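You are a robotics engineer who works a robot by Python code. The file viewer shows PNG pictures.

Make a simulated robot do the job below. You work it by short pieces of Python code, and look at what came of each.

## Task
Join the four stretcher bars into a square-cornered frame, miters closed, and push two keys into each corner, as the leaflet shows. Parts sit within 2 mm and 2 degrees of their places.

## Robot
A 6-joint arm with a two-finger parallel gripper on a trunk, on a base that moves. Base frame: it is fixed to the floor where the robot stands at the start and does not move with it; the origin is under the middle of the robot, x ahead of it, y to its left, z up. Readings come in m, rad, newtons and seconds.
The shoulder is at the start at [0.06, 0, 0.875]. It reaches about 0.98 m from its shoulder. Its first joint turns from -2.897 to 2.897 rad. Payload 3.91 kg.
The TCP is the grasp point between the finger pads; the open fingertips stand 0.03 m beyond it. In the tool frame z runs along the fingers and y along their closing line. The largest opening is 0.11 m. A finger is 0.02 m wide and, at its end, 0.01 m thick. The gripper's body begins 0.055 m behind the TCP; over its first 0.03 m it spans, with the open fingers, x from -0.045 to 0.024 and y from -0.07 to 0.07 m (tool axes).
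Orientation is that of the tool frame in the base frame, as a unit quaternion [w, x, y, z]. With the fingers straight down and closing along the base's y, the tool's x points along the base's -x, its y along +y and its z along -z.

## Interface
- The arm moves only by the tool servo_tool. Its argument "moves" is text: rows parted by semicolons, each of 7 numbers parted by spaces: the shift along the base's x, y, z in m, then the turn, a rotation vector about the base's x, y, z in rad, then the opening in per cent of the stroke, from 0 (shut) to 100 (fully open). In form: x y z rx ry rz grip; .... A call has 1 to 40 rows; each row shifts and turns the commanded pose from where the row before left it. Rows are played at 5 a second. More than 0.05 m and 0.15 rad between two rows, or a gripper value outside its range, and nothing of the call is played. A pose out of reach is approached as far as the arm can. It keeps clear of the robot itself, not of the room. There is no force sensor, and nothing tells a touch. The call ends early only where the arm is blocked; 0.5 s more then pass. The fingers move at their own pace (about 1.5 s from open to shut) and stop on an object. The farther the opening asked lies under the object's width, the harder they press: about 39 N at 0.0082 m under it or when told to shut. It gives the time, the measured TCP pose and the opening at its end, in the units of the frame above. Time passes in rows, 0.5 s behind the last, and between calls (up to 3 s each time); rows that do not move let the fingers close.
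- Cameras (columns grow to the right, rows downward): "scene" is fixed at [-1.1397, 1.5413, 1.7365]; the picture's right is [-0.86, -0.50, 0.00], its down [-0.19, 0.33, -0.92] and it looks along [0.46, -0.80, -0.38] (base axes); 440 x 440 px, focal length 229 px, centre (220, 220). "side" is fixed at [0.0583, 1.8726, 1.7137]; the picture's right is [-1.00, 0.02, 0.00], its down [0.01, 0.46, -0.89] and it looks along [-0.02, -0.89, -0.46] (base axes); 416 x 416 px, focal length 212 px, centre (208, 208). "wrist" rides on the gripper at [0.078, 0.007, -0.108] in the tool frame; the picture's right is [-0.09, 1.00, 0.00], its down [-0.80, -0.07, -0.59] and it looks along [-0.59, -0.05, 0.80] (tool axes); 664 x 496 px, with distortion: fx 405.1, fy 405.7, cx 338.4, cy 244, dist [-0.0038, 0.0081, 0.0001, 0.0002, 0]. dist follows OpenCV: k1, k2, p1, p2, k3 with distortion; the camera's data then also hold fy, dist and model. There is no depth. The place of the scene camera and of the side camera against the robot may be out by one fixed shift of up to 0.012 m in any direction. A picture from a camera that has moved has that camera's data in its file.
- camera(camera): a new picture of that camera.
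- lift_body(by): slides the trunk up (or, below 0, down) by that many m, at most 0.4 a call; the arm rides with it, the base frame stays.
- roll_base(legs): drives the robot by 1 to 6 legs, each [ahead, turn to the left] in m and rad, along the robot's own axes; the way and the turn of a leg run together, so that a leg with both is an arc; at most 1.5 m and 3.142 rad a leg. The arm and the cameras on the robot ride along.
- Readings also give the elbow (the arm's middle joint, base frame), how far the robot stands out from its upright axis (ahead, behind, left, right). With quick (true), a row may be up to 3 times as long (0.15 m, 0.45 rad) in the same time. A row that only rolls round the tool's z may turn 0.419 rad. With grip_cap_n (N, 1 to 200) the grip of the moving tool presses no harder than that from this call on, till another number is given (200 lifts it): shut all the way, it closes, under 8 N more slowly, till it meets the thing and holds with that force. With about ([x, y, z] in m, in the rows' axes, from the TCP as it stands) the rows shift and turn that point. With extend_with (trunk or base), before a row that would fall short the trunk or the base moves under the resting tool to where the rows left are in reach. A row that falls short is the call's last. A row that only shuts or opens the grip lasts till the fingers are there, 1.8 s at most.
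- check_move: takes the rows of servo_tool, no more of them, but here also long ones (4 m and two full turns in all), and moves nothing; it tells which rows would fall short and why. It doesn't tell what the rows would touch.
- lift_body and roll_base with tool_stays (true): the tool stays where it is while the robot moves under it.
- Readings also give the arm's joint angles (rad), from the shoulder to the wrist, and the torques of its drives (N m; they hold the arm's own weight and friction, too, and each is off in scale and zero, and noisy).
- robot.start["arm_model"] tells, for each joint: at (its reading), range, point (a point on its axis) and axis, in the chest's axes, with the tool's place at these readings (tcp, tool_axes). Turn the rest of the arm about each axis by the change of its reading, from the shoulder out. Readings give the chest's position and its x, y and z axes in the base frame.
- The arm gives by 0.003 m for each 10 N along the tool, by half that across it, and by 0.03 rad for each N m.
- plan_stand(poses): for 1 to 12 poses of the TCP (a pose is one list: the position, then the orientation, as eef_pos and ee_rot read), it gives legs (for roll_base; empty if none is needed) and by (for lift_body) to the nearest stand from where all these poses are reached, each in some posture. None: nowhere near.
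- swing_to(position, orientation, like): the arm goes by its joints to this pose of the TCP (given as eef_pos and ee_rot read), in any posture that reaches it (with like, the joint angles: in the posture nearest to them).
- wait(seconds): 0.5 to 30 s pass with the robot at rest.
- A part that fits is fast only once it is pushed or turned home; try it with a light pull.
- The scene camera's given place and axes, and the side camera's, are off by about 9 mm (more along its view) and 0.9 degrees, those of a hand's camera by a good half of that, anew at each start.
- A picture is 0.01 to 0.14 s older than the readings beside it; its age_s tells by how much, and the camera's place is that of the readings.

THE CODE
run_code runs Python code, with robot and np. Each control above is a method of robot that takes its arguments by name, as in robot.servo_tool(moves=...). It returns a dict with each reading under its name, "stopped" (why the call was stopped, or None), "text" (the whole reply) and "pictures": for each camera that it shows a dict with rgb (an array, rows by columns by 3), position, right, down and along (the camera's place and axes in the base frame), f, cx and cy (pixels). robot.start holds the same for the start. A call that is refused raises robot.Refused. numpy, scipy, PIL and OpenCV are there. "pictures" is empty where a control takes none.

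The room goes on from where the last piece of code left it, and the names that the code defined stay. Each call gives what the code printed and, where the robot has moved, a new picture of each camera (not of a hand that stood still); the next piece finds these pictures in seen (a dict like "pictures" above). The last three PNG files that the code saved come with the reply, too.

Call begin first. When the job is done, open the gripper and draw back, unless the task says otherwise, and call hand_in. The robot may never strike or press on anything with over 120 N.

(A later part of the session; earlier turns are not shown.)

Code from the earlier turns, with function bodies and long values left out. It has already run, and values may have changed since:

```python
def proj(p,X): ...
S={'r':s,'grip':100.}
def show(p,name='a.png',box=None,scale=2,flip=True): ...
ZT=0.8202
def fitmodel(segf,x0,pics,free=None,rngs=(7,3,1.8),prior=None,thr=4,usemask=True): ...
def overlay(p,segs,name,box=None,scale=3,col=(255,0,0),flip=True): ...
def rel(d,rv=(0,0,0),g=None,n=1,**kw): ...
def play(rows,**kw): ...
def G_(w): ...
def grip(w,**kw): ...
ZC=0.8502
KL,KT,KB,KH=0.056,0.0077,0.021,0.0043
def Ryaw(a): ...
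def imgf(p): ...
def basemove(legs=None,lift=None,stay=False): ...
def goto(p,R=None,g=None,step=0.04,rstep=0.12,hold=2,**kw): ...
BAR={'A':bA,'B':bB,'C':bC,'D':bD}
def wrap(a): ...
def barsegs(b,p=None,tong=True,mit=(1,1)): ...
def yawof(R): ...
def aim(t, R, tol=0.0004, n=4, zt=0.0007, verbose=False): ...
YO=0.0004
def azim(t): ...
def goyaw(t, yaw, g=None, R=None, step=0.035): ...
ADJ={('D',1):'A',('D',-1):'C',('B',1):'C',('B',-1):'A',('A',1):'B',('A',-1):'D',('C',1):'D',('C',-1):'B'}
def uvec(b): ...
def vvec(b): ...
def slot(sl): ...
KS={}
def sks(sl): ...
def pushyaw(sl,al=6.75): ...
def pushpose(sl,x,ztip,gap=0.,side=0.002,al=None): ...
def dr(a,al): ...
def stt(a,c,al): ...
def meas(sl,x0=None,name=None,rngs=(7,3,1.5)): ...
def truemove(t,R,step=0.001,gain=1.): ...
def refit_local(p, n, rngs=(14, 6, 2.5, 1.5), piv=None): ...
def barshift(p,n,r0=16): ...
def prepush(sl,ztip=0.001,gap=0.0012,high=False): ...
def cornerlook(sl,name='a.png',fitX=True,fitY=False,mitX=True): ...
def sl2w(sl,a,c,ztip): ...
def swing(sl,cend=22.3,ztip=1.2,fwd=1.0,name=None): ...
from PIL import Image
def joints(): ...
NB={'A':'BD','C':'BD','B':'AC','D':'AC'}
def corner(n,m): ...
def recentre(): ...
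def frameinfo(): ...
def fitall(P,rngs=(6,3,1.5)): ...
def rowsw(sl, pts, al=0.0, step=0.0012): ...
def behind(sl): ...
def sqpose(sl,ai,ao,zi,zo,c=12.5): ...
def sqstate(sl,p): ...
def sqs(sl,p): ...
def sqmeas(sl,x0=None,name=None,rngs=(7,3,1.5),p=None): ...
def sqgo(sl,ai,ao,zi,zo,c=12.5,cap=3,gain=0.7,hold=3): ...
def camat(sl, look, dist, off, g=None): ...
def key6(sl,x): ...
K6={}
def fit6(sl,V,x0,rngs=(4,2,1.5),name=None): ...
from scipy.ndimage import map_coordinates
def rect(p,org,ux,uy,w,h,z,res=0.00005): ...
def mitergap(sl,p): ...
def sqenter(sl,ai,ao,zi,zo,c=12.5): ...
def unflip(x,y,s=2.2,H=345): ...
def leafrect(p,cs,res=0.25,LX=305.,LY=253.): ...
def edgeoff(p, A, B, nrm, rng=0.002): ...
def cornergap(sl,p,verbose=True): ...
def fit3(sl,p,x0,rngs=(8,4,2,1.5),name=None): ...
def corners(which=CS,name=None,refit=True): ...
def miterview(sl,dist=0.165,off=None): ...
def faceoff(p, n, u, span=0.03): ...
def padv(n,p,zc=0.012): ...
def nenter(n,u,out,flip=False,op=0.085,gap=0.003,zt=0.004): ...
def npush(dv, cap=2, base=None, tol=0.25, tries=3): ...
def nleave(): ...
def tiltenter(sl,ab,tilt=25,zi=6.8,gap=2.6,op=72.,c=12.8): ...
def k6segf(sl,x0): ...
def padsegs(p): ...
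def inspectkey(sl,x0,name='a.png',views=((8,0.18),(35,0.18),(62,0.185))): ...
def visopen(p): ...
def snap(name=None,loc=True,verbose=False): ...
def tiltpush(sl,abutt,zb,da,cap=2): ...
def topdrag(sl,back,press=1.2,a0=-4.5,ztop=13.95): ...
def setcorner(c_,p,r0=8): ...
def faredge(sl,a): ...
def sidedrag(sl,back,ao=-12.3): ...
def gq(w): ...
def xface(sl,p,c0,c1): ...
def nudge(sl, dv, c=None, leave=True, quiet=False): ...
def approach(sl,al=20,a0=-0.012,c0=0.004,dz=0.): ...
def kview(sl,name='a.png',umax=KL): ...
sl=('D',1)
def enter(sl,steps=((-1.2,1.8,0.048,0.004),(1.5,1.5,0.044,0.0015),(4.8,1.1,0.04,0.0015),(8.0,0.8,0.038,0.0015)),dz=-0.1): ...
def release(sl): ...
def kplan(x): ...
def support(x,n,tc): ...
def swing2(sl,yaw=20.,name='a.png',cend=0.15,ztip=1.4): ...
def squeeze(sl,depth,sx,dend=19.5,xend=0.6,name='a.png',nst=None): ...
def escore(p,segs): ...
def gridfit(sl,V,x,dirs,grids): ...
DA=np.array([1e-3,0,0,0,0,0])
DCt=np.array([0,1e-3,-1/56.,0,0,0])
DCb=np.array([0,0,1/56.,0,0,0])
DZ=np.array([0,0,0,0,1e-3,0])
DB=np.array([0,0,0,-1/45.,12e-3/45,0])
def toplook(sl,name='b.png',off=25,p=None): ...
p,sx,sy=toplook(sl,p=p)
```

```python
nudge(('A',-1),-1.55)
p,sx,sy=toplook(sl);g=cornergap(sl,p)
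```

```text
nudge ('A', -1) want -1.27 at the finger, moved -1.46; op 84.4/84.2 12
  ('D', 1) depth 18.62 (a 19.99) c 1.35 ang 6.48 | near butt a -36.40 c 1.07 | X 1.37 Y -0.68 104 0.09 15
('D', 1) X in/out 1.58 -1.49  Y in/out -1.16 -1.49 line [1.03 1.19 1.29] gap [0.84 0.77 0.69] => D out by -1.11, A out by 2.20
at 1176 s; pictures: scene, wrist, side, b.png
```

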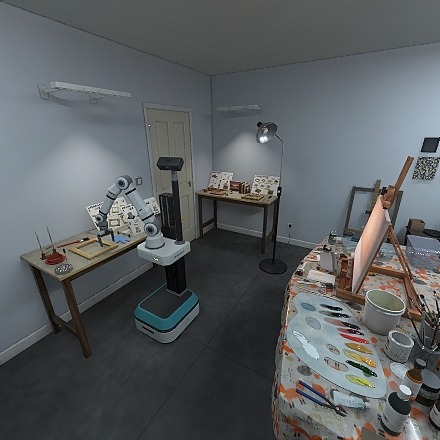

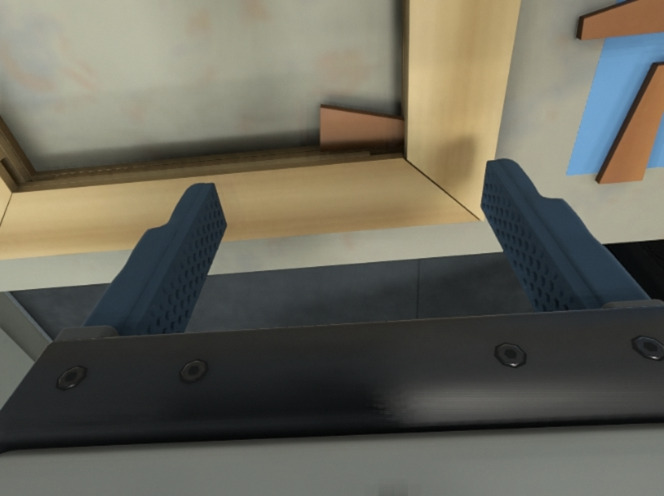

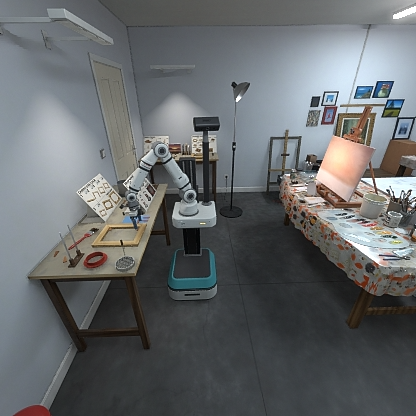

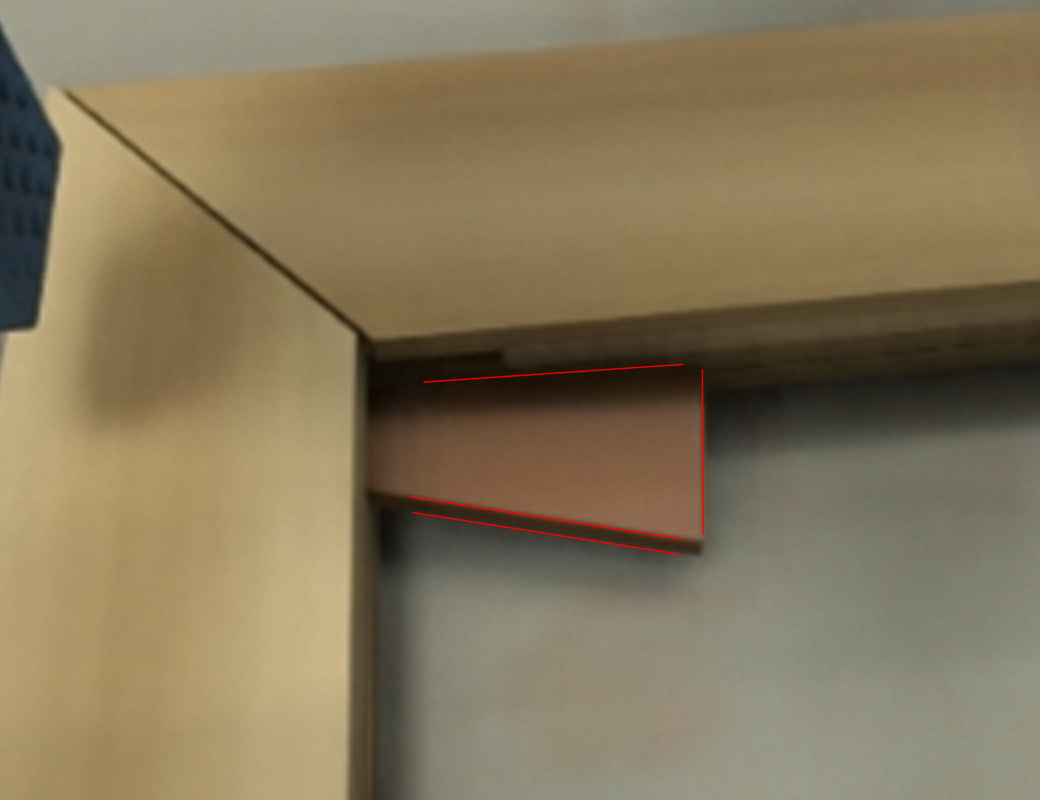

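```python
def keep(fn):
    # run a change of the frame model, keeping the keys where they are in the room
    Wd={}
    for k,x in K6.items():
        O,e1,e2,zc=slot(k);Wd[k]=(O+x[0]*e1+x[1]*e2,e1*np.cos(x[2])-e2*np.sin(x[2]),x[0])
    r=fn()
    for k,(q,d,a0) in Wd.items():
        O,e1,e2,zc=slot(k);x=K6[k].copy();x[0]=(q-O)@e1;x[1]=(q-O)@e2;x[2]=np.arctan2(-d@e2,d@e1);x[4]+=x[3]*(a0-x[0]);K6[k]=x;KS[k]=x[:4].copy()
    return r
def setcorner2(c_,p):
    O,e1,e2,zc=slot(c_)
    ds={c_[0]:edgeoff(p,O+0.024*e2,O+0.04*e2,e1,0.004)-0.12,ADJ[c_]:edgeoff(p,O-0.008*e1,O-0.03*e1,-e2,0.004)-0.15}
    for n,d in ds.items():
        b=BAR[n].copy();m=[k for k in NB[n] if k not in(c_[0],ADJ[c_])][0];far=corner(n,m);near=corner(n,[k for k in NB[n] if k!=m][0])
        new=near+vvec(b)*d/1e3;b[:2]=(new+far)/2;dd=(new-far)*np.sign((new-far)@uvec(b));b[2]+=wrap(np.arctan2(dd[1],dd[0])-b[2]);BAR[n]=b
    recentre();return ds
print(keep(lambda:setcorner2(sl,p)));p,sx,sy=toplook(sl,p=p,name=None);g=cornergap(sl,p)
def tiltpush(sl,abutt,zb,da):
    p=snap();s_=sqstate(sl,p);th=np.arctan2(s_[5]-s_[2],s_[3]-s_[0])
    gap=(abutt-s_[0])*np.cos(th)+(zb-s_[2])*np.sin(th);zc_=s_[2]+gap*np.sin(th)
    if zc_>zb: gap=(abutt-s_[0])/np.cos(th)
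    tr=gap+da/np.cos(th);w=gq(p['open']*1e3-2*tr);print('  from',sqs(sl,p))
    grip(w/1e3,grip_cap_n=200);p2=snap();got=(p['open']-p2['open'])*500
    print('  gap %.2f travel asked %.2f got %.2f'%(gap,tr,got),sqs(sl,p2));return p2
def inspect2(sl,name='a.png',views=((12,0.18),(62,0.185)),others=()):
    O,e1,e2,zc=slot(sl);look=np.r_[O-0.015*e1+0.01*e2,ZT+0.012];V=[]
    goto([S['cp'][0],S['cp'][1],max(S['cp'][2],0.89)],step=0.012,hold=0)
    for k,(off,d) in enumerate(views):
        t,R=camat(sl,look,d,off);assert (t+R[:,2]*0.03)[2]-ZT>0.033
        if k==0: goyaw(t,np.arctan2(-e2[1],-e2[0]),g=100,R=R)
        else: goto(t,R,g=100,step=0.02)
        V.append(snap())
    keep(lambda:setcorner2(sl,V[0]));refit(sl,V,name);return V
def refit(sl,V,name=None):
    g=cornergap(sl,V[0]);print('  X',[round(float(barshift(p,sl[0])),2) for p in V],'Y',[round(float(barshift(p,ADJ[sl])),2) for p in V],[p['nm'] for p in V])
    x=K6[sl].copy();x[1]=0.0002;x[2]=np.radians(6.75);x[3]=0.02;x[4]=-0.0004;x[5]=0
    x=gridfit(sl,V[:1],x,[DA],[np.arange(-4,4.1,0.25)]);x=gridfit(sl,V[:1],x,[DCt,DCb],[np.arange(-0.6,2,0.3),np.arange(-0.6,2,0.3)])
    x=gridfit(sl,V[1:],x,[DZ,DB],[np.arange(-0.6,0.7,0.2),np.arange(-1.5,2.5,0.25)])
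    fit6(sl,V,x,rngs=(1.5,1.5),name=name);return g
ab=kplan(K6[sl])[3,0];depth=K6[sl][0]*1e3-sx
p0=tiltenter(sl,ab,tilt=25,zi=5.9,gap=1.8)
pA=tiltpush(sl,ab+0.25,3.2,23.2-depth)
grip(pA['open']+0.009);pB=snap();O,e1,e2,zc=slot(sl)
ims=[overlay(q,[],None,box=(200,150,400,250),scale=5) for q in(p0,pA,pB)];Image.fromarray(np.vstack(ims)).save('b.png')
rel(np.r_[-e1*0.003,0.03],n=3)
K6[sl][0]=0.0232;V=inspect2(sl)
```

```text
{'D': np.float64(1.3509609508761518), 'A': np.float64(-1.2428983039629542)}
  ('D', 1) depth 16.85 (a 17.01) c 0.49 ang 6.65 | near butt a -39.39 c 0.37 | X 0.16 Y 0.05 104 0.07 15
('D', 1) X in/out 0.33 0.10  Y in/out 0.01 -0.19 line [-1.07 -1.02 -1.02] gap [0.83 0.76 0.7 ] => D out by 2.00, A out by -0.92
  from inner a -41.9 c 13.1 z 4.9 | outer a 23.6 c 13.3 z 35.1 | op 72.1
  gap 3.06 travel asked 10.06 got 10.58 inner a -32.5 c 13.0 z 9.5 | outer a 13.8 c 13.1 z 30.8 | op 51.0
('D', 1) X in/out 0.21 0.29  Y in/out 0.14 -0.06 line [-1.51 -1.49 -1.48] gap [1.3  1.25 1.27] => D out by 3.01, A out by -1.21
  X [0.14, 0.15] Y [0.15, 0.39] [23, 19]
('D', 1) tip a 18.87 c 0.18 ang 6.88 droop 2.40 dz -0.36 roll 0.89 | near butt a -37.53 c 0.28 200 0.17 sd [0.06 0.16 3.89 4.13 0.09 3.06]
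at 1186 s; pictures: scene, wrist, side, b.png, a.png
```

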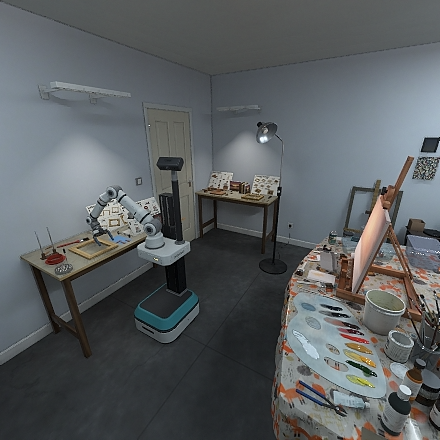

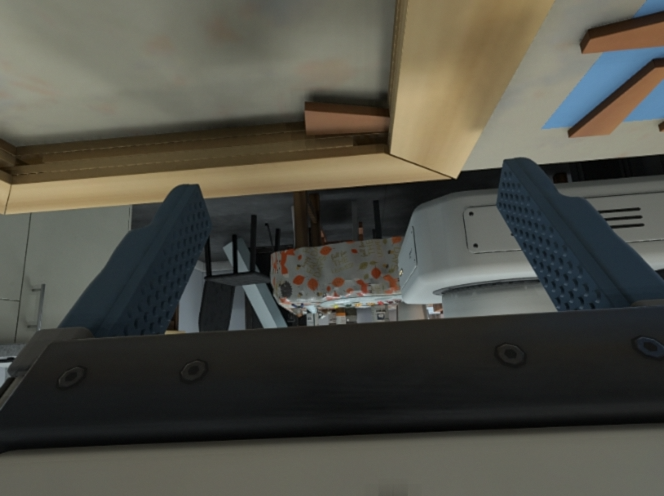

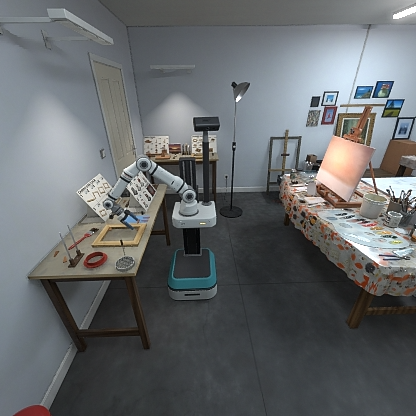

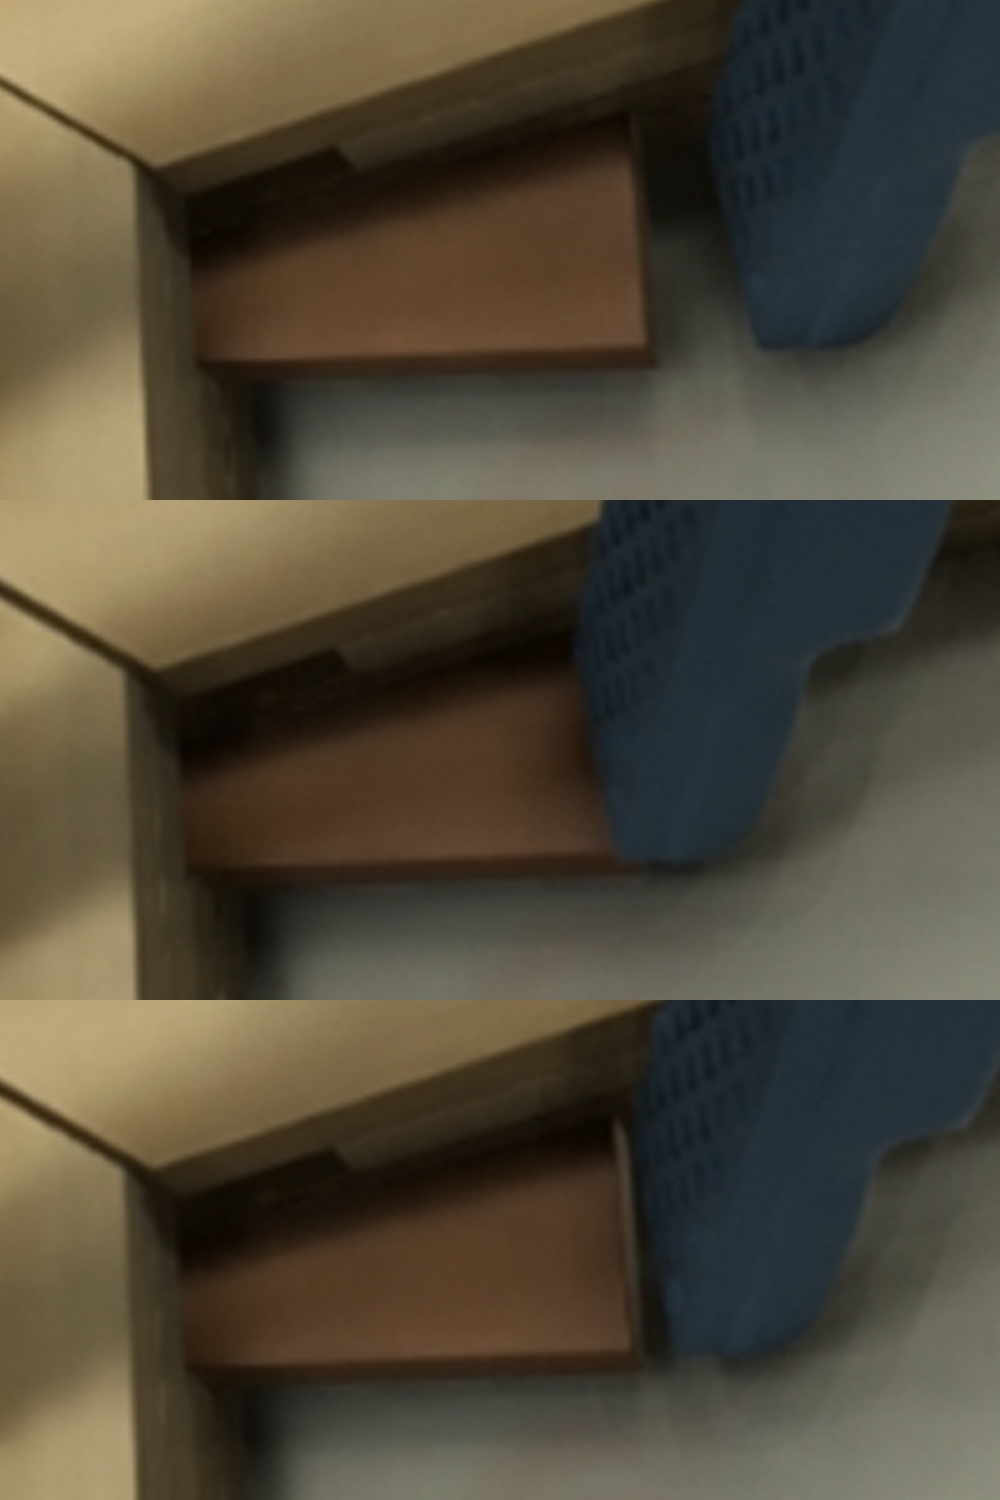

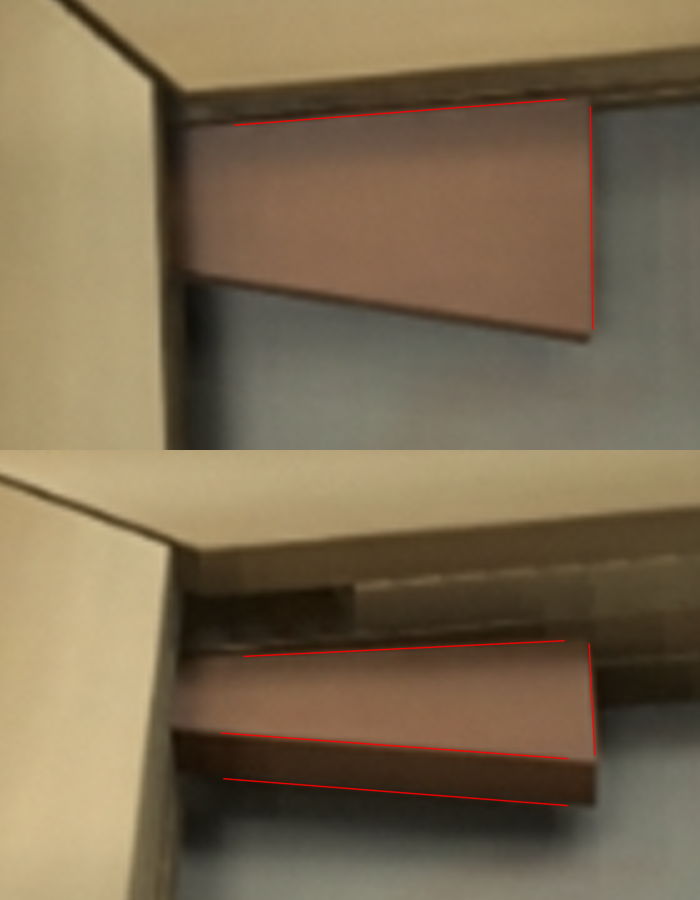

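```python
def buttz(sl,p,x=None):
    # key taken as lying flush on its neighbour bar; returns depth, butt height against the slot's middle
    O,e1,e2,zc=slot(sl);sx=edgeoff(p,O+0.024*e2,O+0.04*e2,e1,0.004)-0.12;sy=edgeoff(p,O-0.004*e1,O-0.024*e1,-e2,0.004)-0.15
    x=(K6[sl] if x is None else x).copy();x[1]=(0.2-sy)/1e3;x[2]=np.radians(6.8);x[5]=0.008
    x=gridfit(sl,[p],x,[DA,DB],[np.arange(-0.6,0.61,0.3),np.arange(-2.5,2.6,0.125)])
    zb=(x[4]+x[3]*(x[0]-0.056))*1e3;return x,sx,sy,zb
def sqrot(sl,dzi,n=3,fwd=0.):
    # raise the inner pad by turning about the outer fingertip
    p=S['p'];s_=sqstate(sl,p);O,e1,e2,zc=slot(sl);piv=np.r_[O+e1*s_[3]/1e3+e2*s_[4]/1e3,ZT+s_[5]/1e3]
    w=-dzi/(s_[3]-s_[0])*np.cross(np.r_[e1,0],[0,0,1.]);rel(np.cross(w,p['t']-piv)+np.r_[e1*fwd/1e3,0],w,n=n);rel((0,0,0))
def sqclose(sl,depth,X,zi=1.6,zo=1.5,gap=3.5,enter=True):
    ai=X+depth-56.4+0.15;ao=38+X
    if enter: p=sqenter(sl,ai-gap-2,ao+gap+2,zi,zo)
    else:
        t,R,op=sqpose(sl,ai-gap-2,ao+gap+2,zi,zo);grip(op);p=aim(t,R,tol=0.0005,zt=0.0006,n=3)
    print('  open ',sqs(sl,p));w=gq(ao-ai);grip(w/1e3,grip_cap_n=200);p=snap();print('  shut ',sqs(sl,p),'asked',round(w,1));return p
def bz(sl,p):
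    s_=sqstate(sl,p);x=K6[sl].copy();x[0]=(s_[0]+56.3)/1e3;x,sx,sy,zb=buttz(sl,p,x);print('     depth %.2f X %.2f Y %.2f butt z %.2f'%(x[0]*1e3-sx,sx,sy,zb));return x
goto([0.62,0.56,0.93],R=Ryaw(np.pi))
pA=sqclose(sl,21.4,-1.2);xa=bz(sl,pA)
sqrot(sl,2.2);pB=snap();print('  risen',sqs(sl,pB));xb=bz(sl,pB)
ims=[overlay(q,k6segf(sl,x_)(x_,q),None,box=(220,150,400,260),scale=6) for q,x_ in((pA,xa),(pB,xb))];Image.fromarray(np.vstack(ims)).save('b.png')
```

```text
open  inner a -41.0 c 12.6 z 1.8 | outer a 42.3 c 12.7 z 1.9 | op 83.3
  shut  inner a -35.3 c 12.8 z 1.9 | outer a 36.9 c 12.9 z 2.0 | op 72.2 asked 72.5
     depth 21.71 X -1.28 Y 0.18 butt z -1.85
  risen inner a -35.3 c 13.1 z 4.0 | outer a 36.8 c 13.2 z 1.7 | op 72.2
     depth 22.11 X -1.45 Y 0.30 butt z -1.84
at 1193 s; pictures: scene, wrist, side, b.png
```

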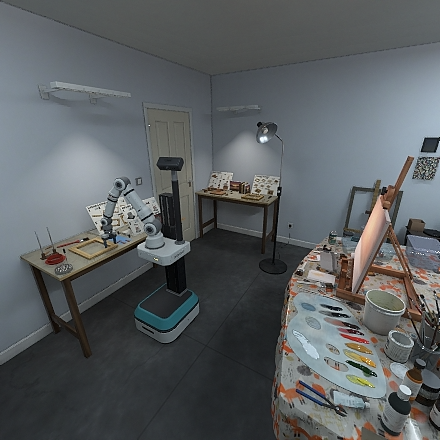

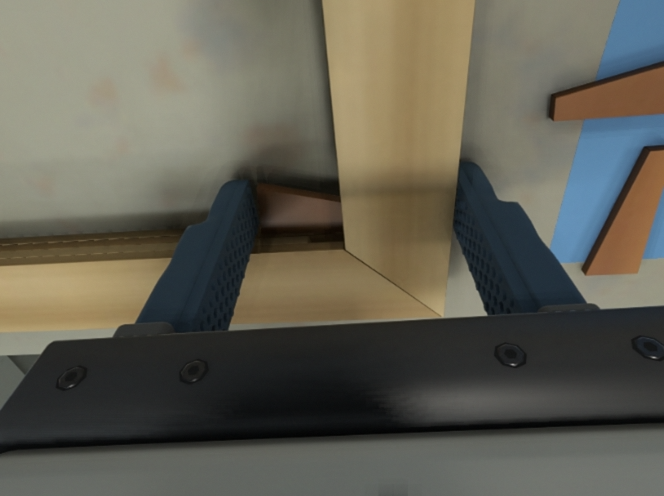

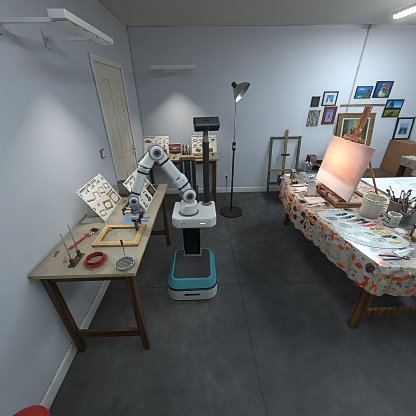

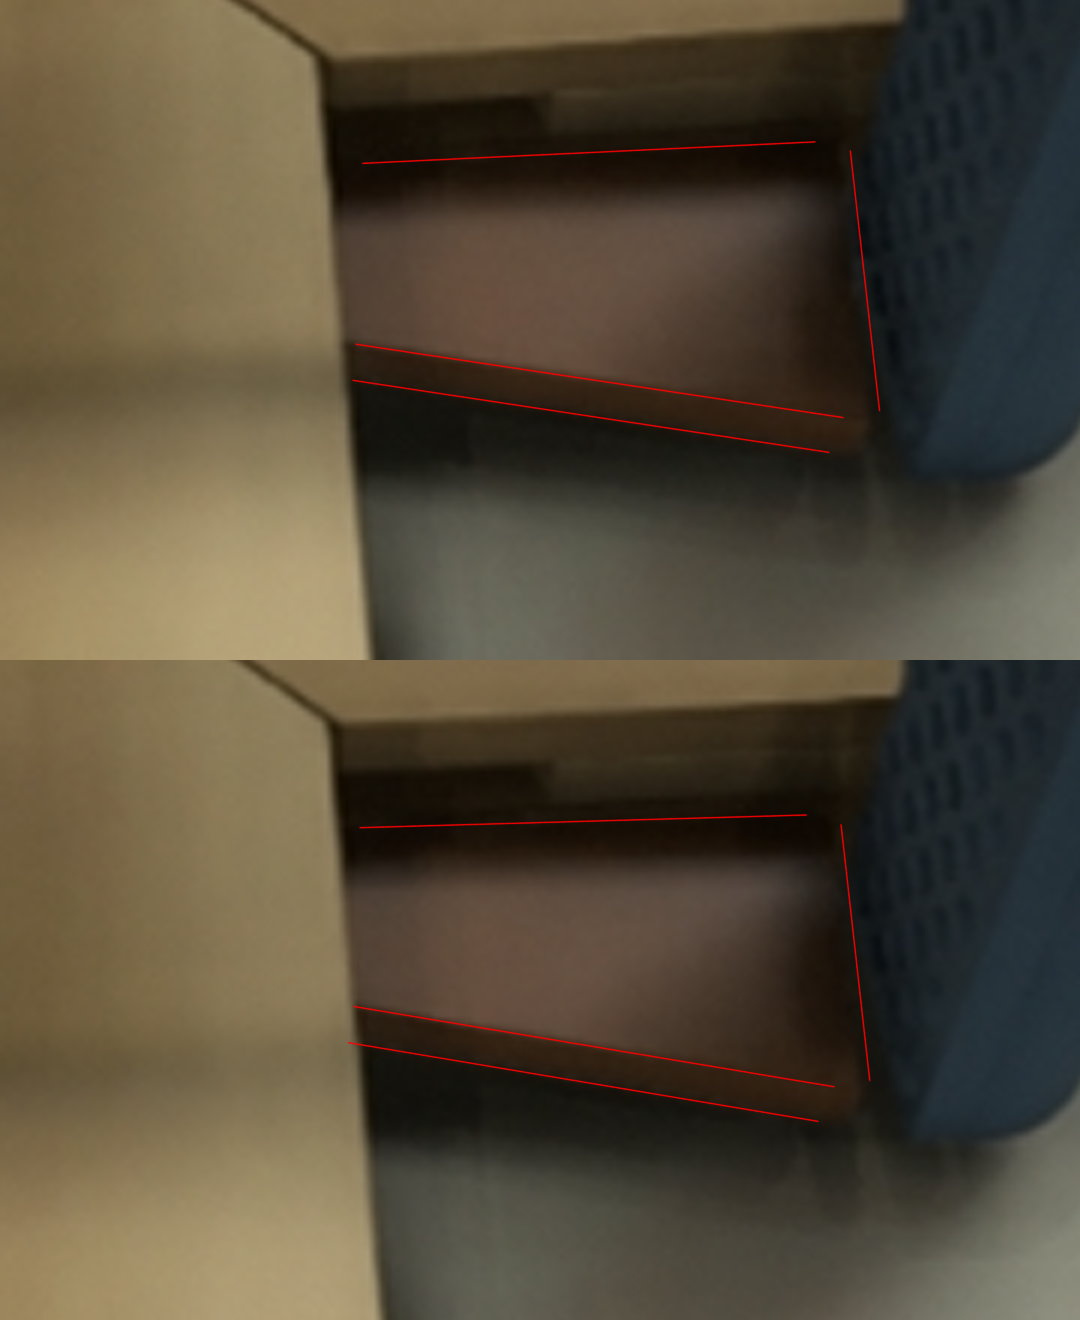

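```python
O,e1,e2,zc=slot(sl)
sqrot(sl,-2.4);pA=snap();print('  low',sqs(sl,pA));xa=bz(sl,pA)
play(rowsw(sl,[(1.4,0,2.4)],step=0.001));pB=snap();print('  risen',sqs(sl,pB));xb=bz(sl,pB)
ims=[overlay(q,k6segf(sl,x_)(x_,q),None,box=(220,150,400,260),scale=6) for q,x_ in((pA,xa),(pB,xb))];Image.fromarray(np.vstack(ims)).save('b.png')
```

```text
low inner a -35.1 c 12.6 z 1.2 | outer a 37.1 c 12.6 z 1.3 | op 72.2
     depth 23.45 X -1.67 Y 0.53 butt z -1.15
  risen inner a -34.4 c 13.2 z 4.1 | outer a 37.8 c 13.3 z 4.2 | op 72.2
     depth 22.88 X -1.59 Y 0.50 butt z -1.82
at 1196 s; pictures: scene, wrist, side, b.png
```

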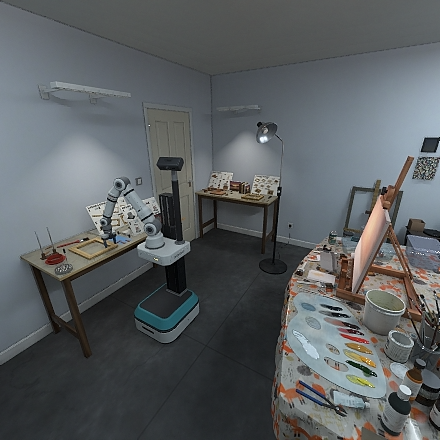

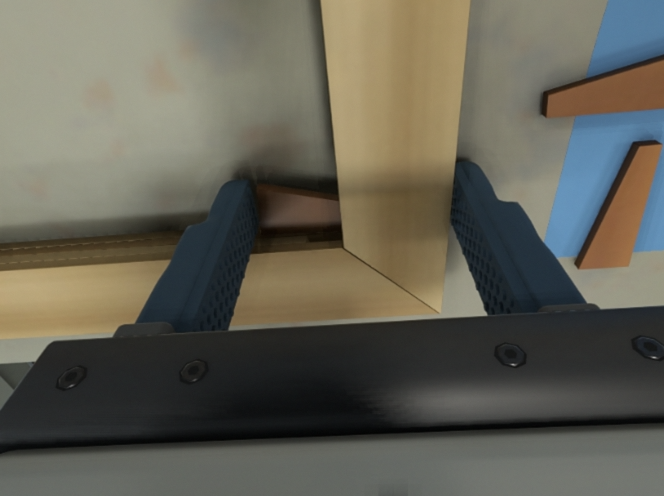

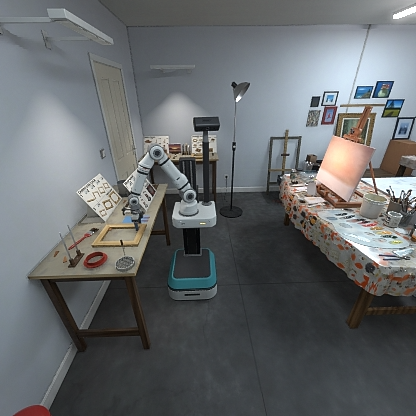

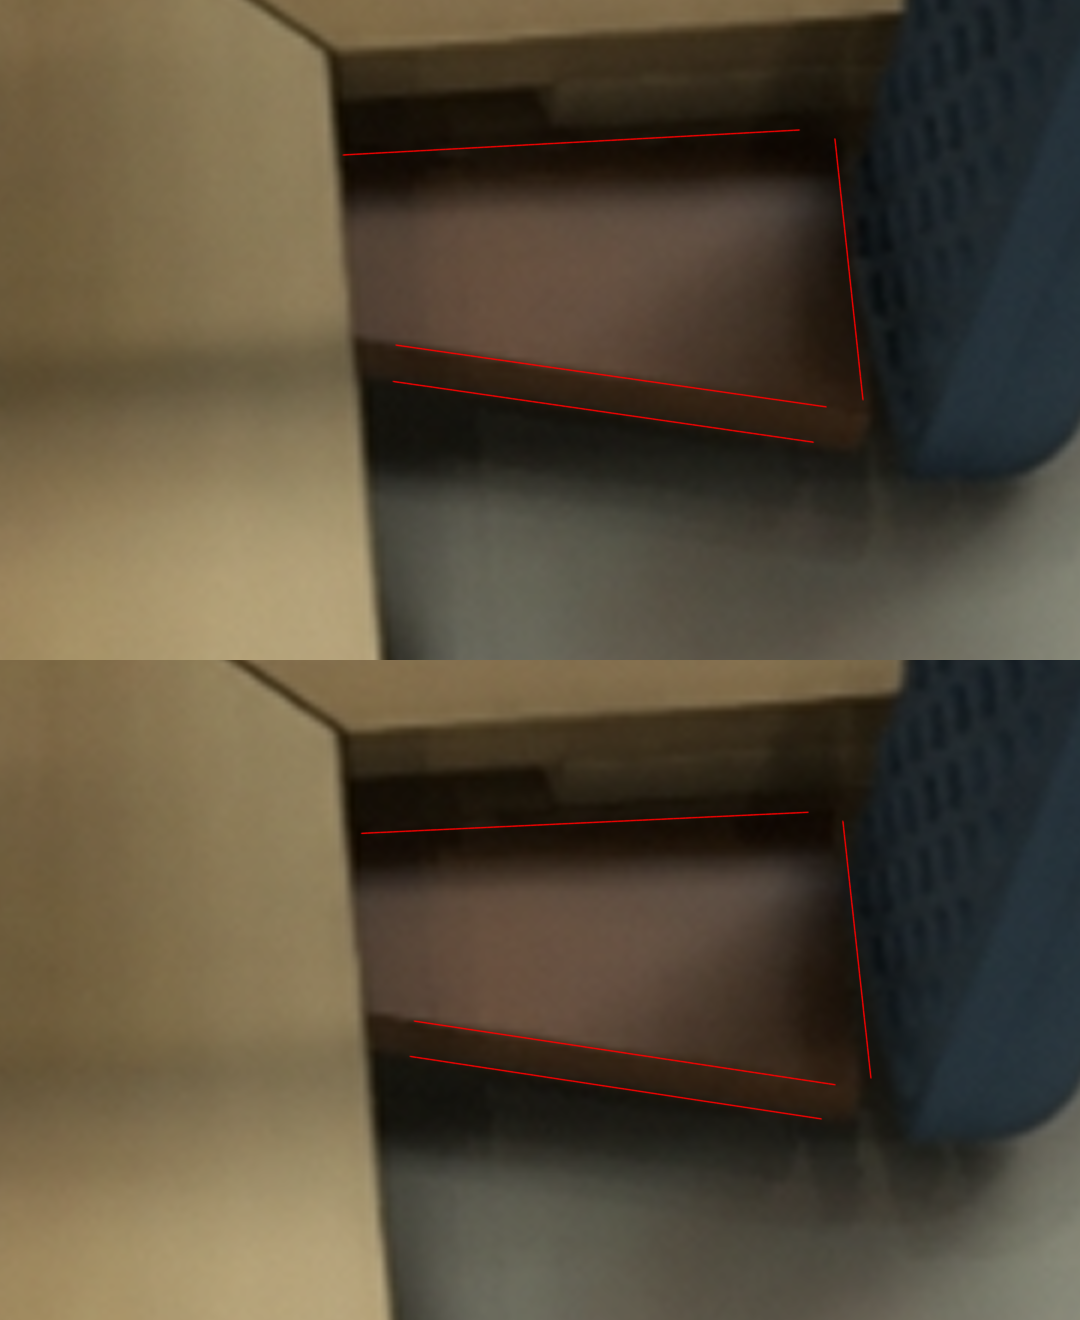

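```python
grip(0.081);rel((0,0,0.035),n=3)
K6[sl][0]=0.022;V=inspect2(sl)
```

```text
('D', 1) X in/out -0.02 -0.33  Y in/out 0.21 0.01 line [-0.39 -0.39 -0.46] gap [0.64 0.56 0.49] => D out by 0.99, A out by -0.19
  X [-0.18, -0.05] Y [0.18, 0.48] [21, 19]
('D', 1) tip a 23.81 c 0.39 ang 6.45 droop 2.17 dz -0.27 roll 1.03 | near butt a -32.58 c 0.07 179 0.19 sd [0.07 0.19 4.75 5.   0.09 3.18]
at 1201 s; pictures: scene, wrist, side, a.png
```

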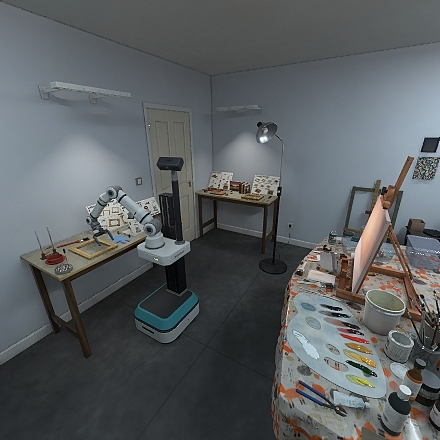

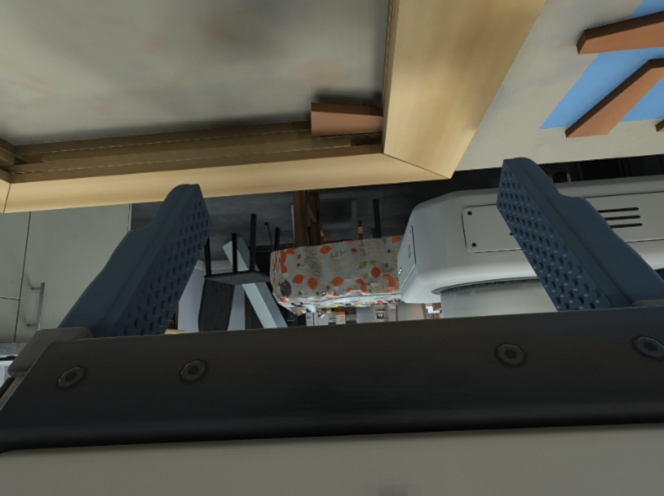

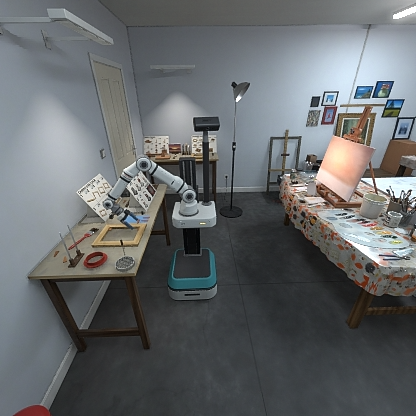

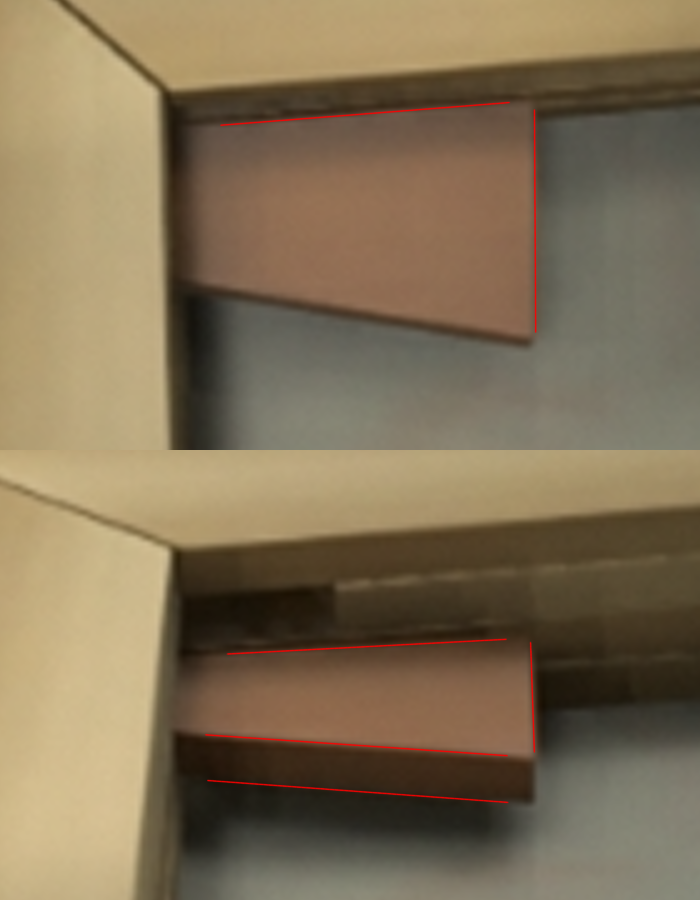

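```python
def buttlow(sl):
    O,e1,e2,zc=slot(sl);top,bot=key6(sl,K6[sl]);q=bot[3]+(bot[2]-bot[3])*0.13;return (q[:2]-O)@e1*1e3,(q[2]-ZT)*1e3
ab,zb=buttlow(sl);print(ab,zb)
p0=tiltenter(sl,ab+0.2,tilt=17,zi=2.9,gap=1.5,op=80.)
pA=tiltpush(sl,ab,zb,0.15)
def bz2(sl,p):
    x,sx,sy,z=buttz(sl,p);print('     depth %.2f X %.2f Y %.2f butt z %.2f'%(x[0]*1e3-sx,sx,sy,z),'|',sqs(sl,p));return x
Q=[p0,pA];X_=[bz2(sl,p0),bz2(sl,pA)]
for i in range(2):
    basemove(lift=0.0012);q=snap();Q.append(q);X_.append(bz2(sl,q))
ims=[overlay(q,[],None,box=(200,150,400,250),scale=4) for q in Q];Image.fromarray(np.vstack([np.hstack(ims[:2]),np.hstack(ims[2:])])).save('b.png')
```

```text
-32.196944728410585 3.8807017141998523
  from inner a -35.1 c 12.5 z 3.1 | outer a 41.3 c 12.6 z 26.4 | op 79.9
  gap 3.01 travel asked 3.16 got 3.25 inner a -32.2 c 12.5 z 3.8 | outer a 37.8 c 12.7 z 25.9 | op 73.4
     depth 23.45 X 0.06 Y 0.22 butt z -1.25 | inner a -35.1 c 12.5 z 3.1 | outer a 41.3 c 12.6 z 26.4 | op 79.9
     depth 24.24 X 0.16 Y 0.22 butt z -1.23 | inner a -32.2 c 12.5 z 3.8 | outer a 37.8 c 12.7 z 25.9 | op 73.4
     depth 24.26 X 0.14 Y 0.27 butt z -1.59 | inner a -32.3 c 12.5 z 4.6 | outer a 37.8 c 12.6 z 26.7 | op 73.6
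     depth 24.27 X 0.14 Y 0.22 butt z -1.10 | inner a -32.4 c 12.5 z 5.4 | outer a 37.8 c 12.6 z 27.6 | op 73.6
at 1208 s; pictures: scene, wrist, side, b.png
```

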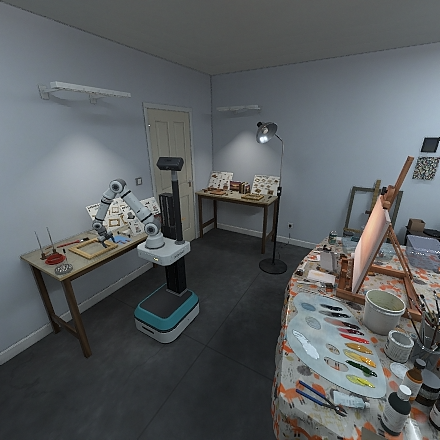

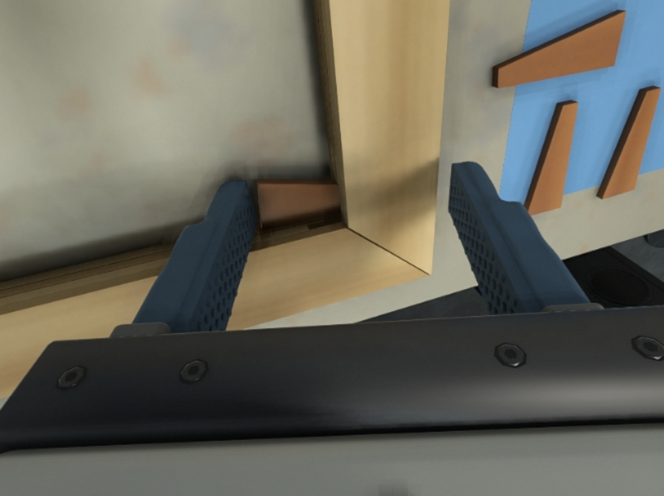

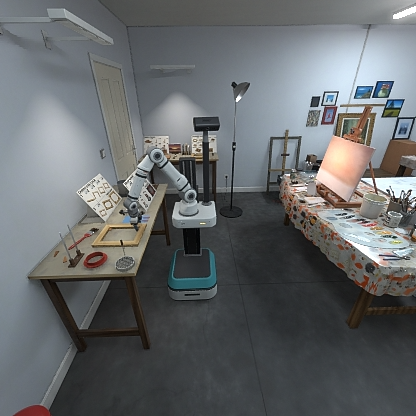

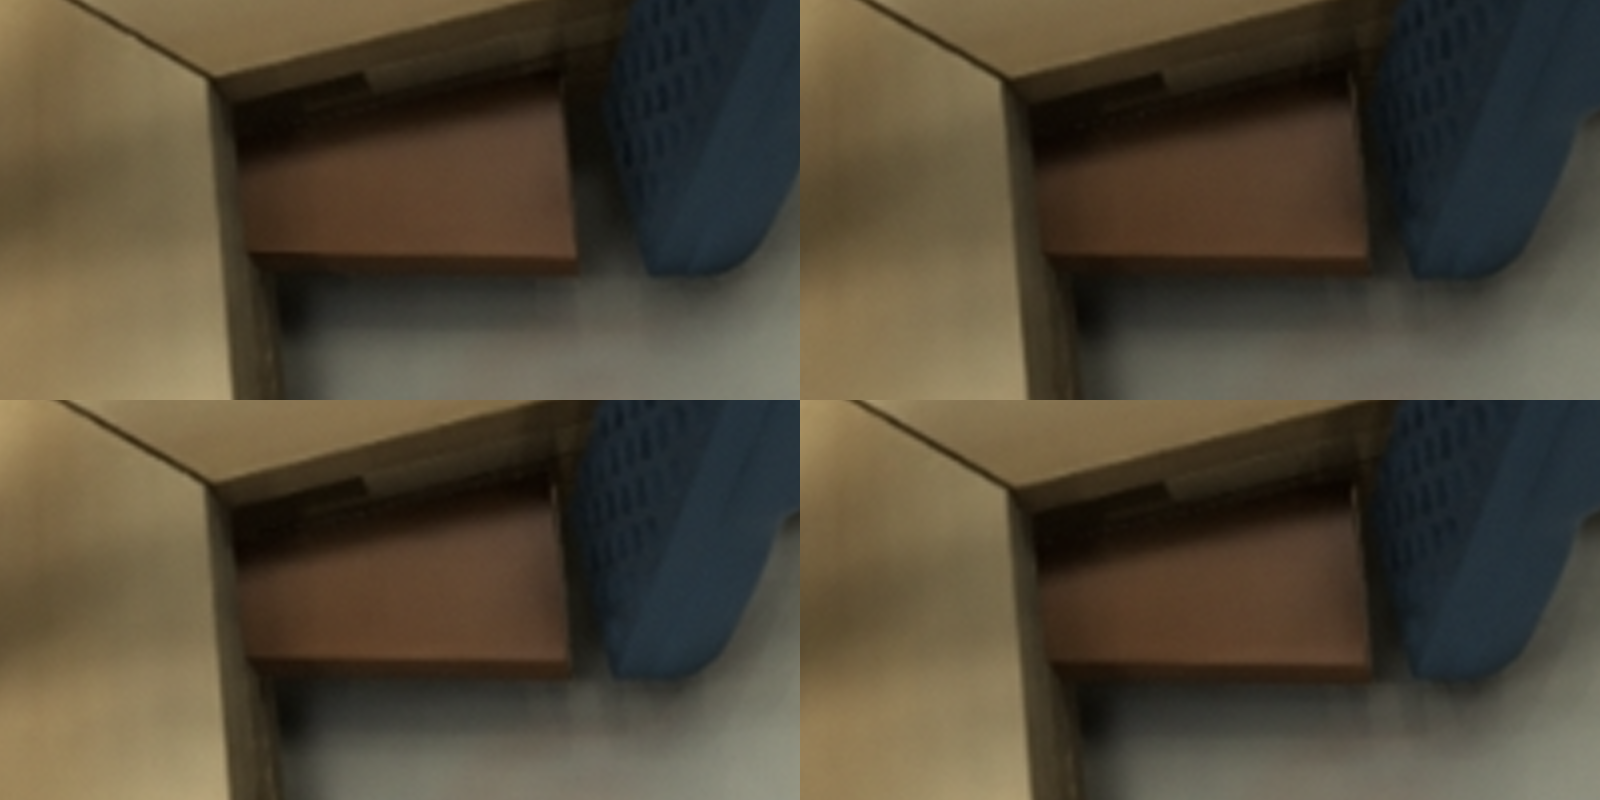

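```python
ims=[]
for q in(Q[0],Q[1]):
    x=K6[sl];top,bot=key6(sl,x);sg=[(top[i],top[(i+1)%4]) for i in(1,2,3)]+[(bot[1],bot[2]),(bot[2],bot[3])]
    ims.append(overlay(q,sg+padsegs(q)+barsegs(BAR['D'],None,False),None,box=(215,160,365,250),scale=9))
Image.fromarray(np.vstack(ims)).save('b.png');print(Q[1]['sd'],Q[1]['nm'],visopen(Q[1]))
```

```text
[0.0674 0.0687 0.1274 0.8083 1.0071 0.5871] 23 [-37.0675  37.7225]
at 1208 s; pictures: b.png
```

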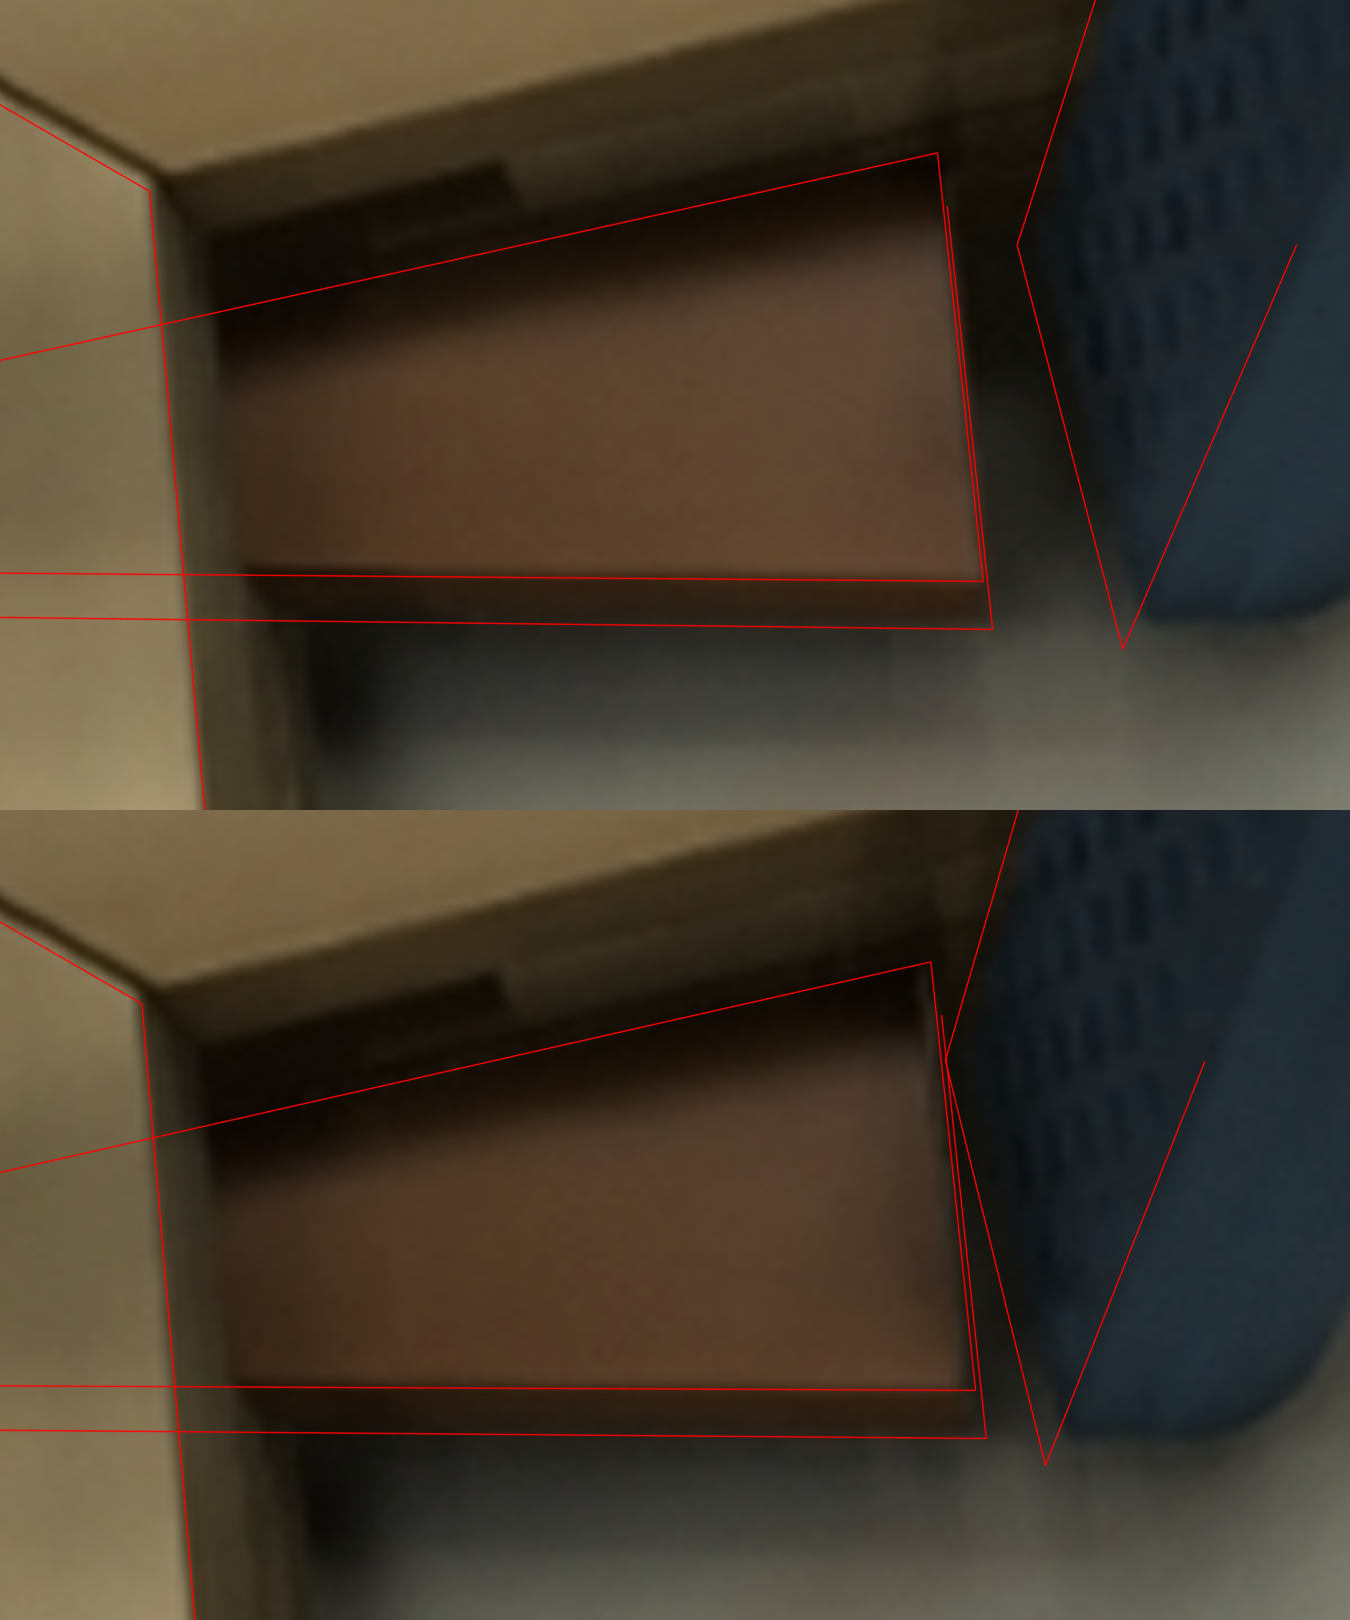

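```python
def bz2(sl,p,ra=1.5):
    O,e1,e2,zc=slot(sl);sx=edgeoff(p,O+0.024*e2,O+0.04*e2,e1,0.004)-0.12;sy=edgeoff(p,O-0.004*e1,O-0.024*e1,-e2,0.004)-0.15
    x=K6[sl].copy();x[1]=(0.2-sy)/1e3;x[2]=np.radians(6.8);x[5]=0.012
    x=gridfit(sl,[p],x,[DB],[np.arange(-2.,2.6,0.125)]);x,i=fitmodel(k6segf(sl,x),x,[p],free=[3,4],rngs=(1.2,),prior=[1,1,1,0.05,0.0004,1])
    z=(x[4]+x[3]*(x[0]-0.056))*1e3;print('     X %.2f Y %.2f butt z %.2f droop %.2f'%(sx,sy,z,np.degrees(x[3])),'|',sqs(sl,p));return x
K6[sl][0]+=0.00045
basemove(lift=-0.0030);q=snap();bz2(sl,q);basemove(lift=-0.0012);q=snap();bz2(sl,q)
ab,zb=buttlow(sl);s_=sqstate(sl,q);th=np.arctan2(s_[5]-s_[2],s_[3]-s_[0]);gap=(ab-s_[0])*np.cos(th)+(zb-s_[2])*np.sin(th);print(ab,zb,gap)
```

```text
X 0.23 Y 0.27 butt z -1.25 droop 2.34 | inner a -32.1 c 13.1 z 3.2 | outer a 38.2 c 13.2 z 25.4 | op 73.8
     X 0.19 Y 0.22 butt z -1.21 droop 2.19 | inner a -32.1 c 12.9 z 3.1 | outer a 37.8 c 13.1 z 25.1 | op 73.3
-31.746944728410636 3.8977132750765975 0.5848343987887893
at 1209 s; pictures: scene, wrist, side
```

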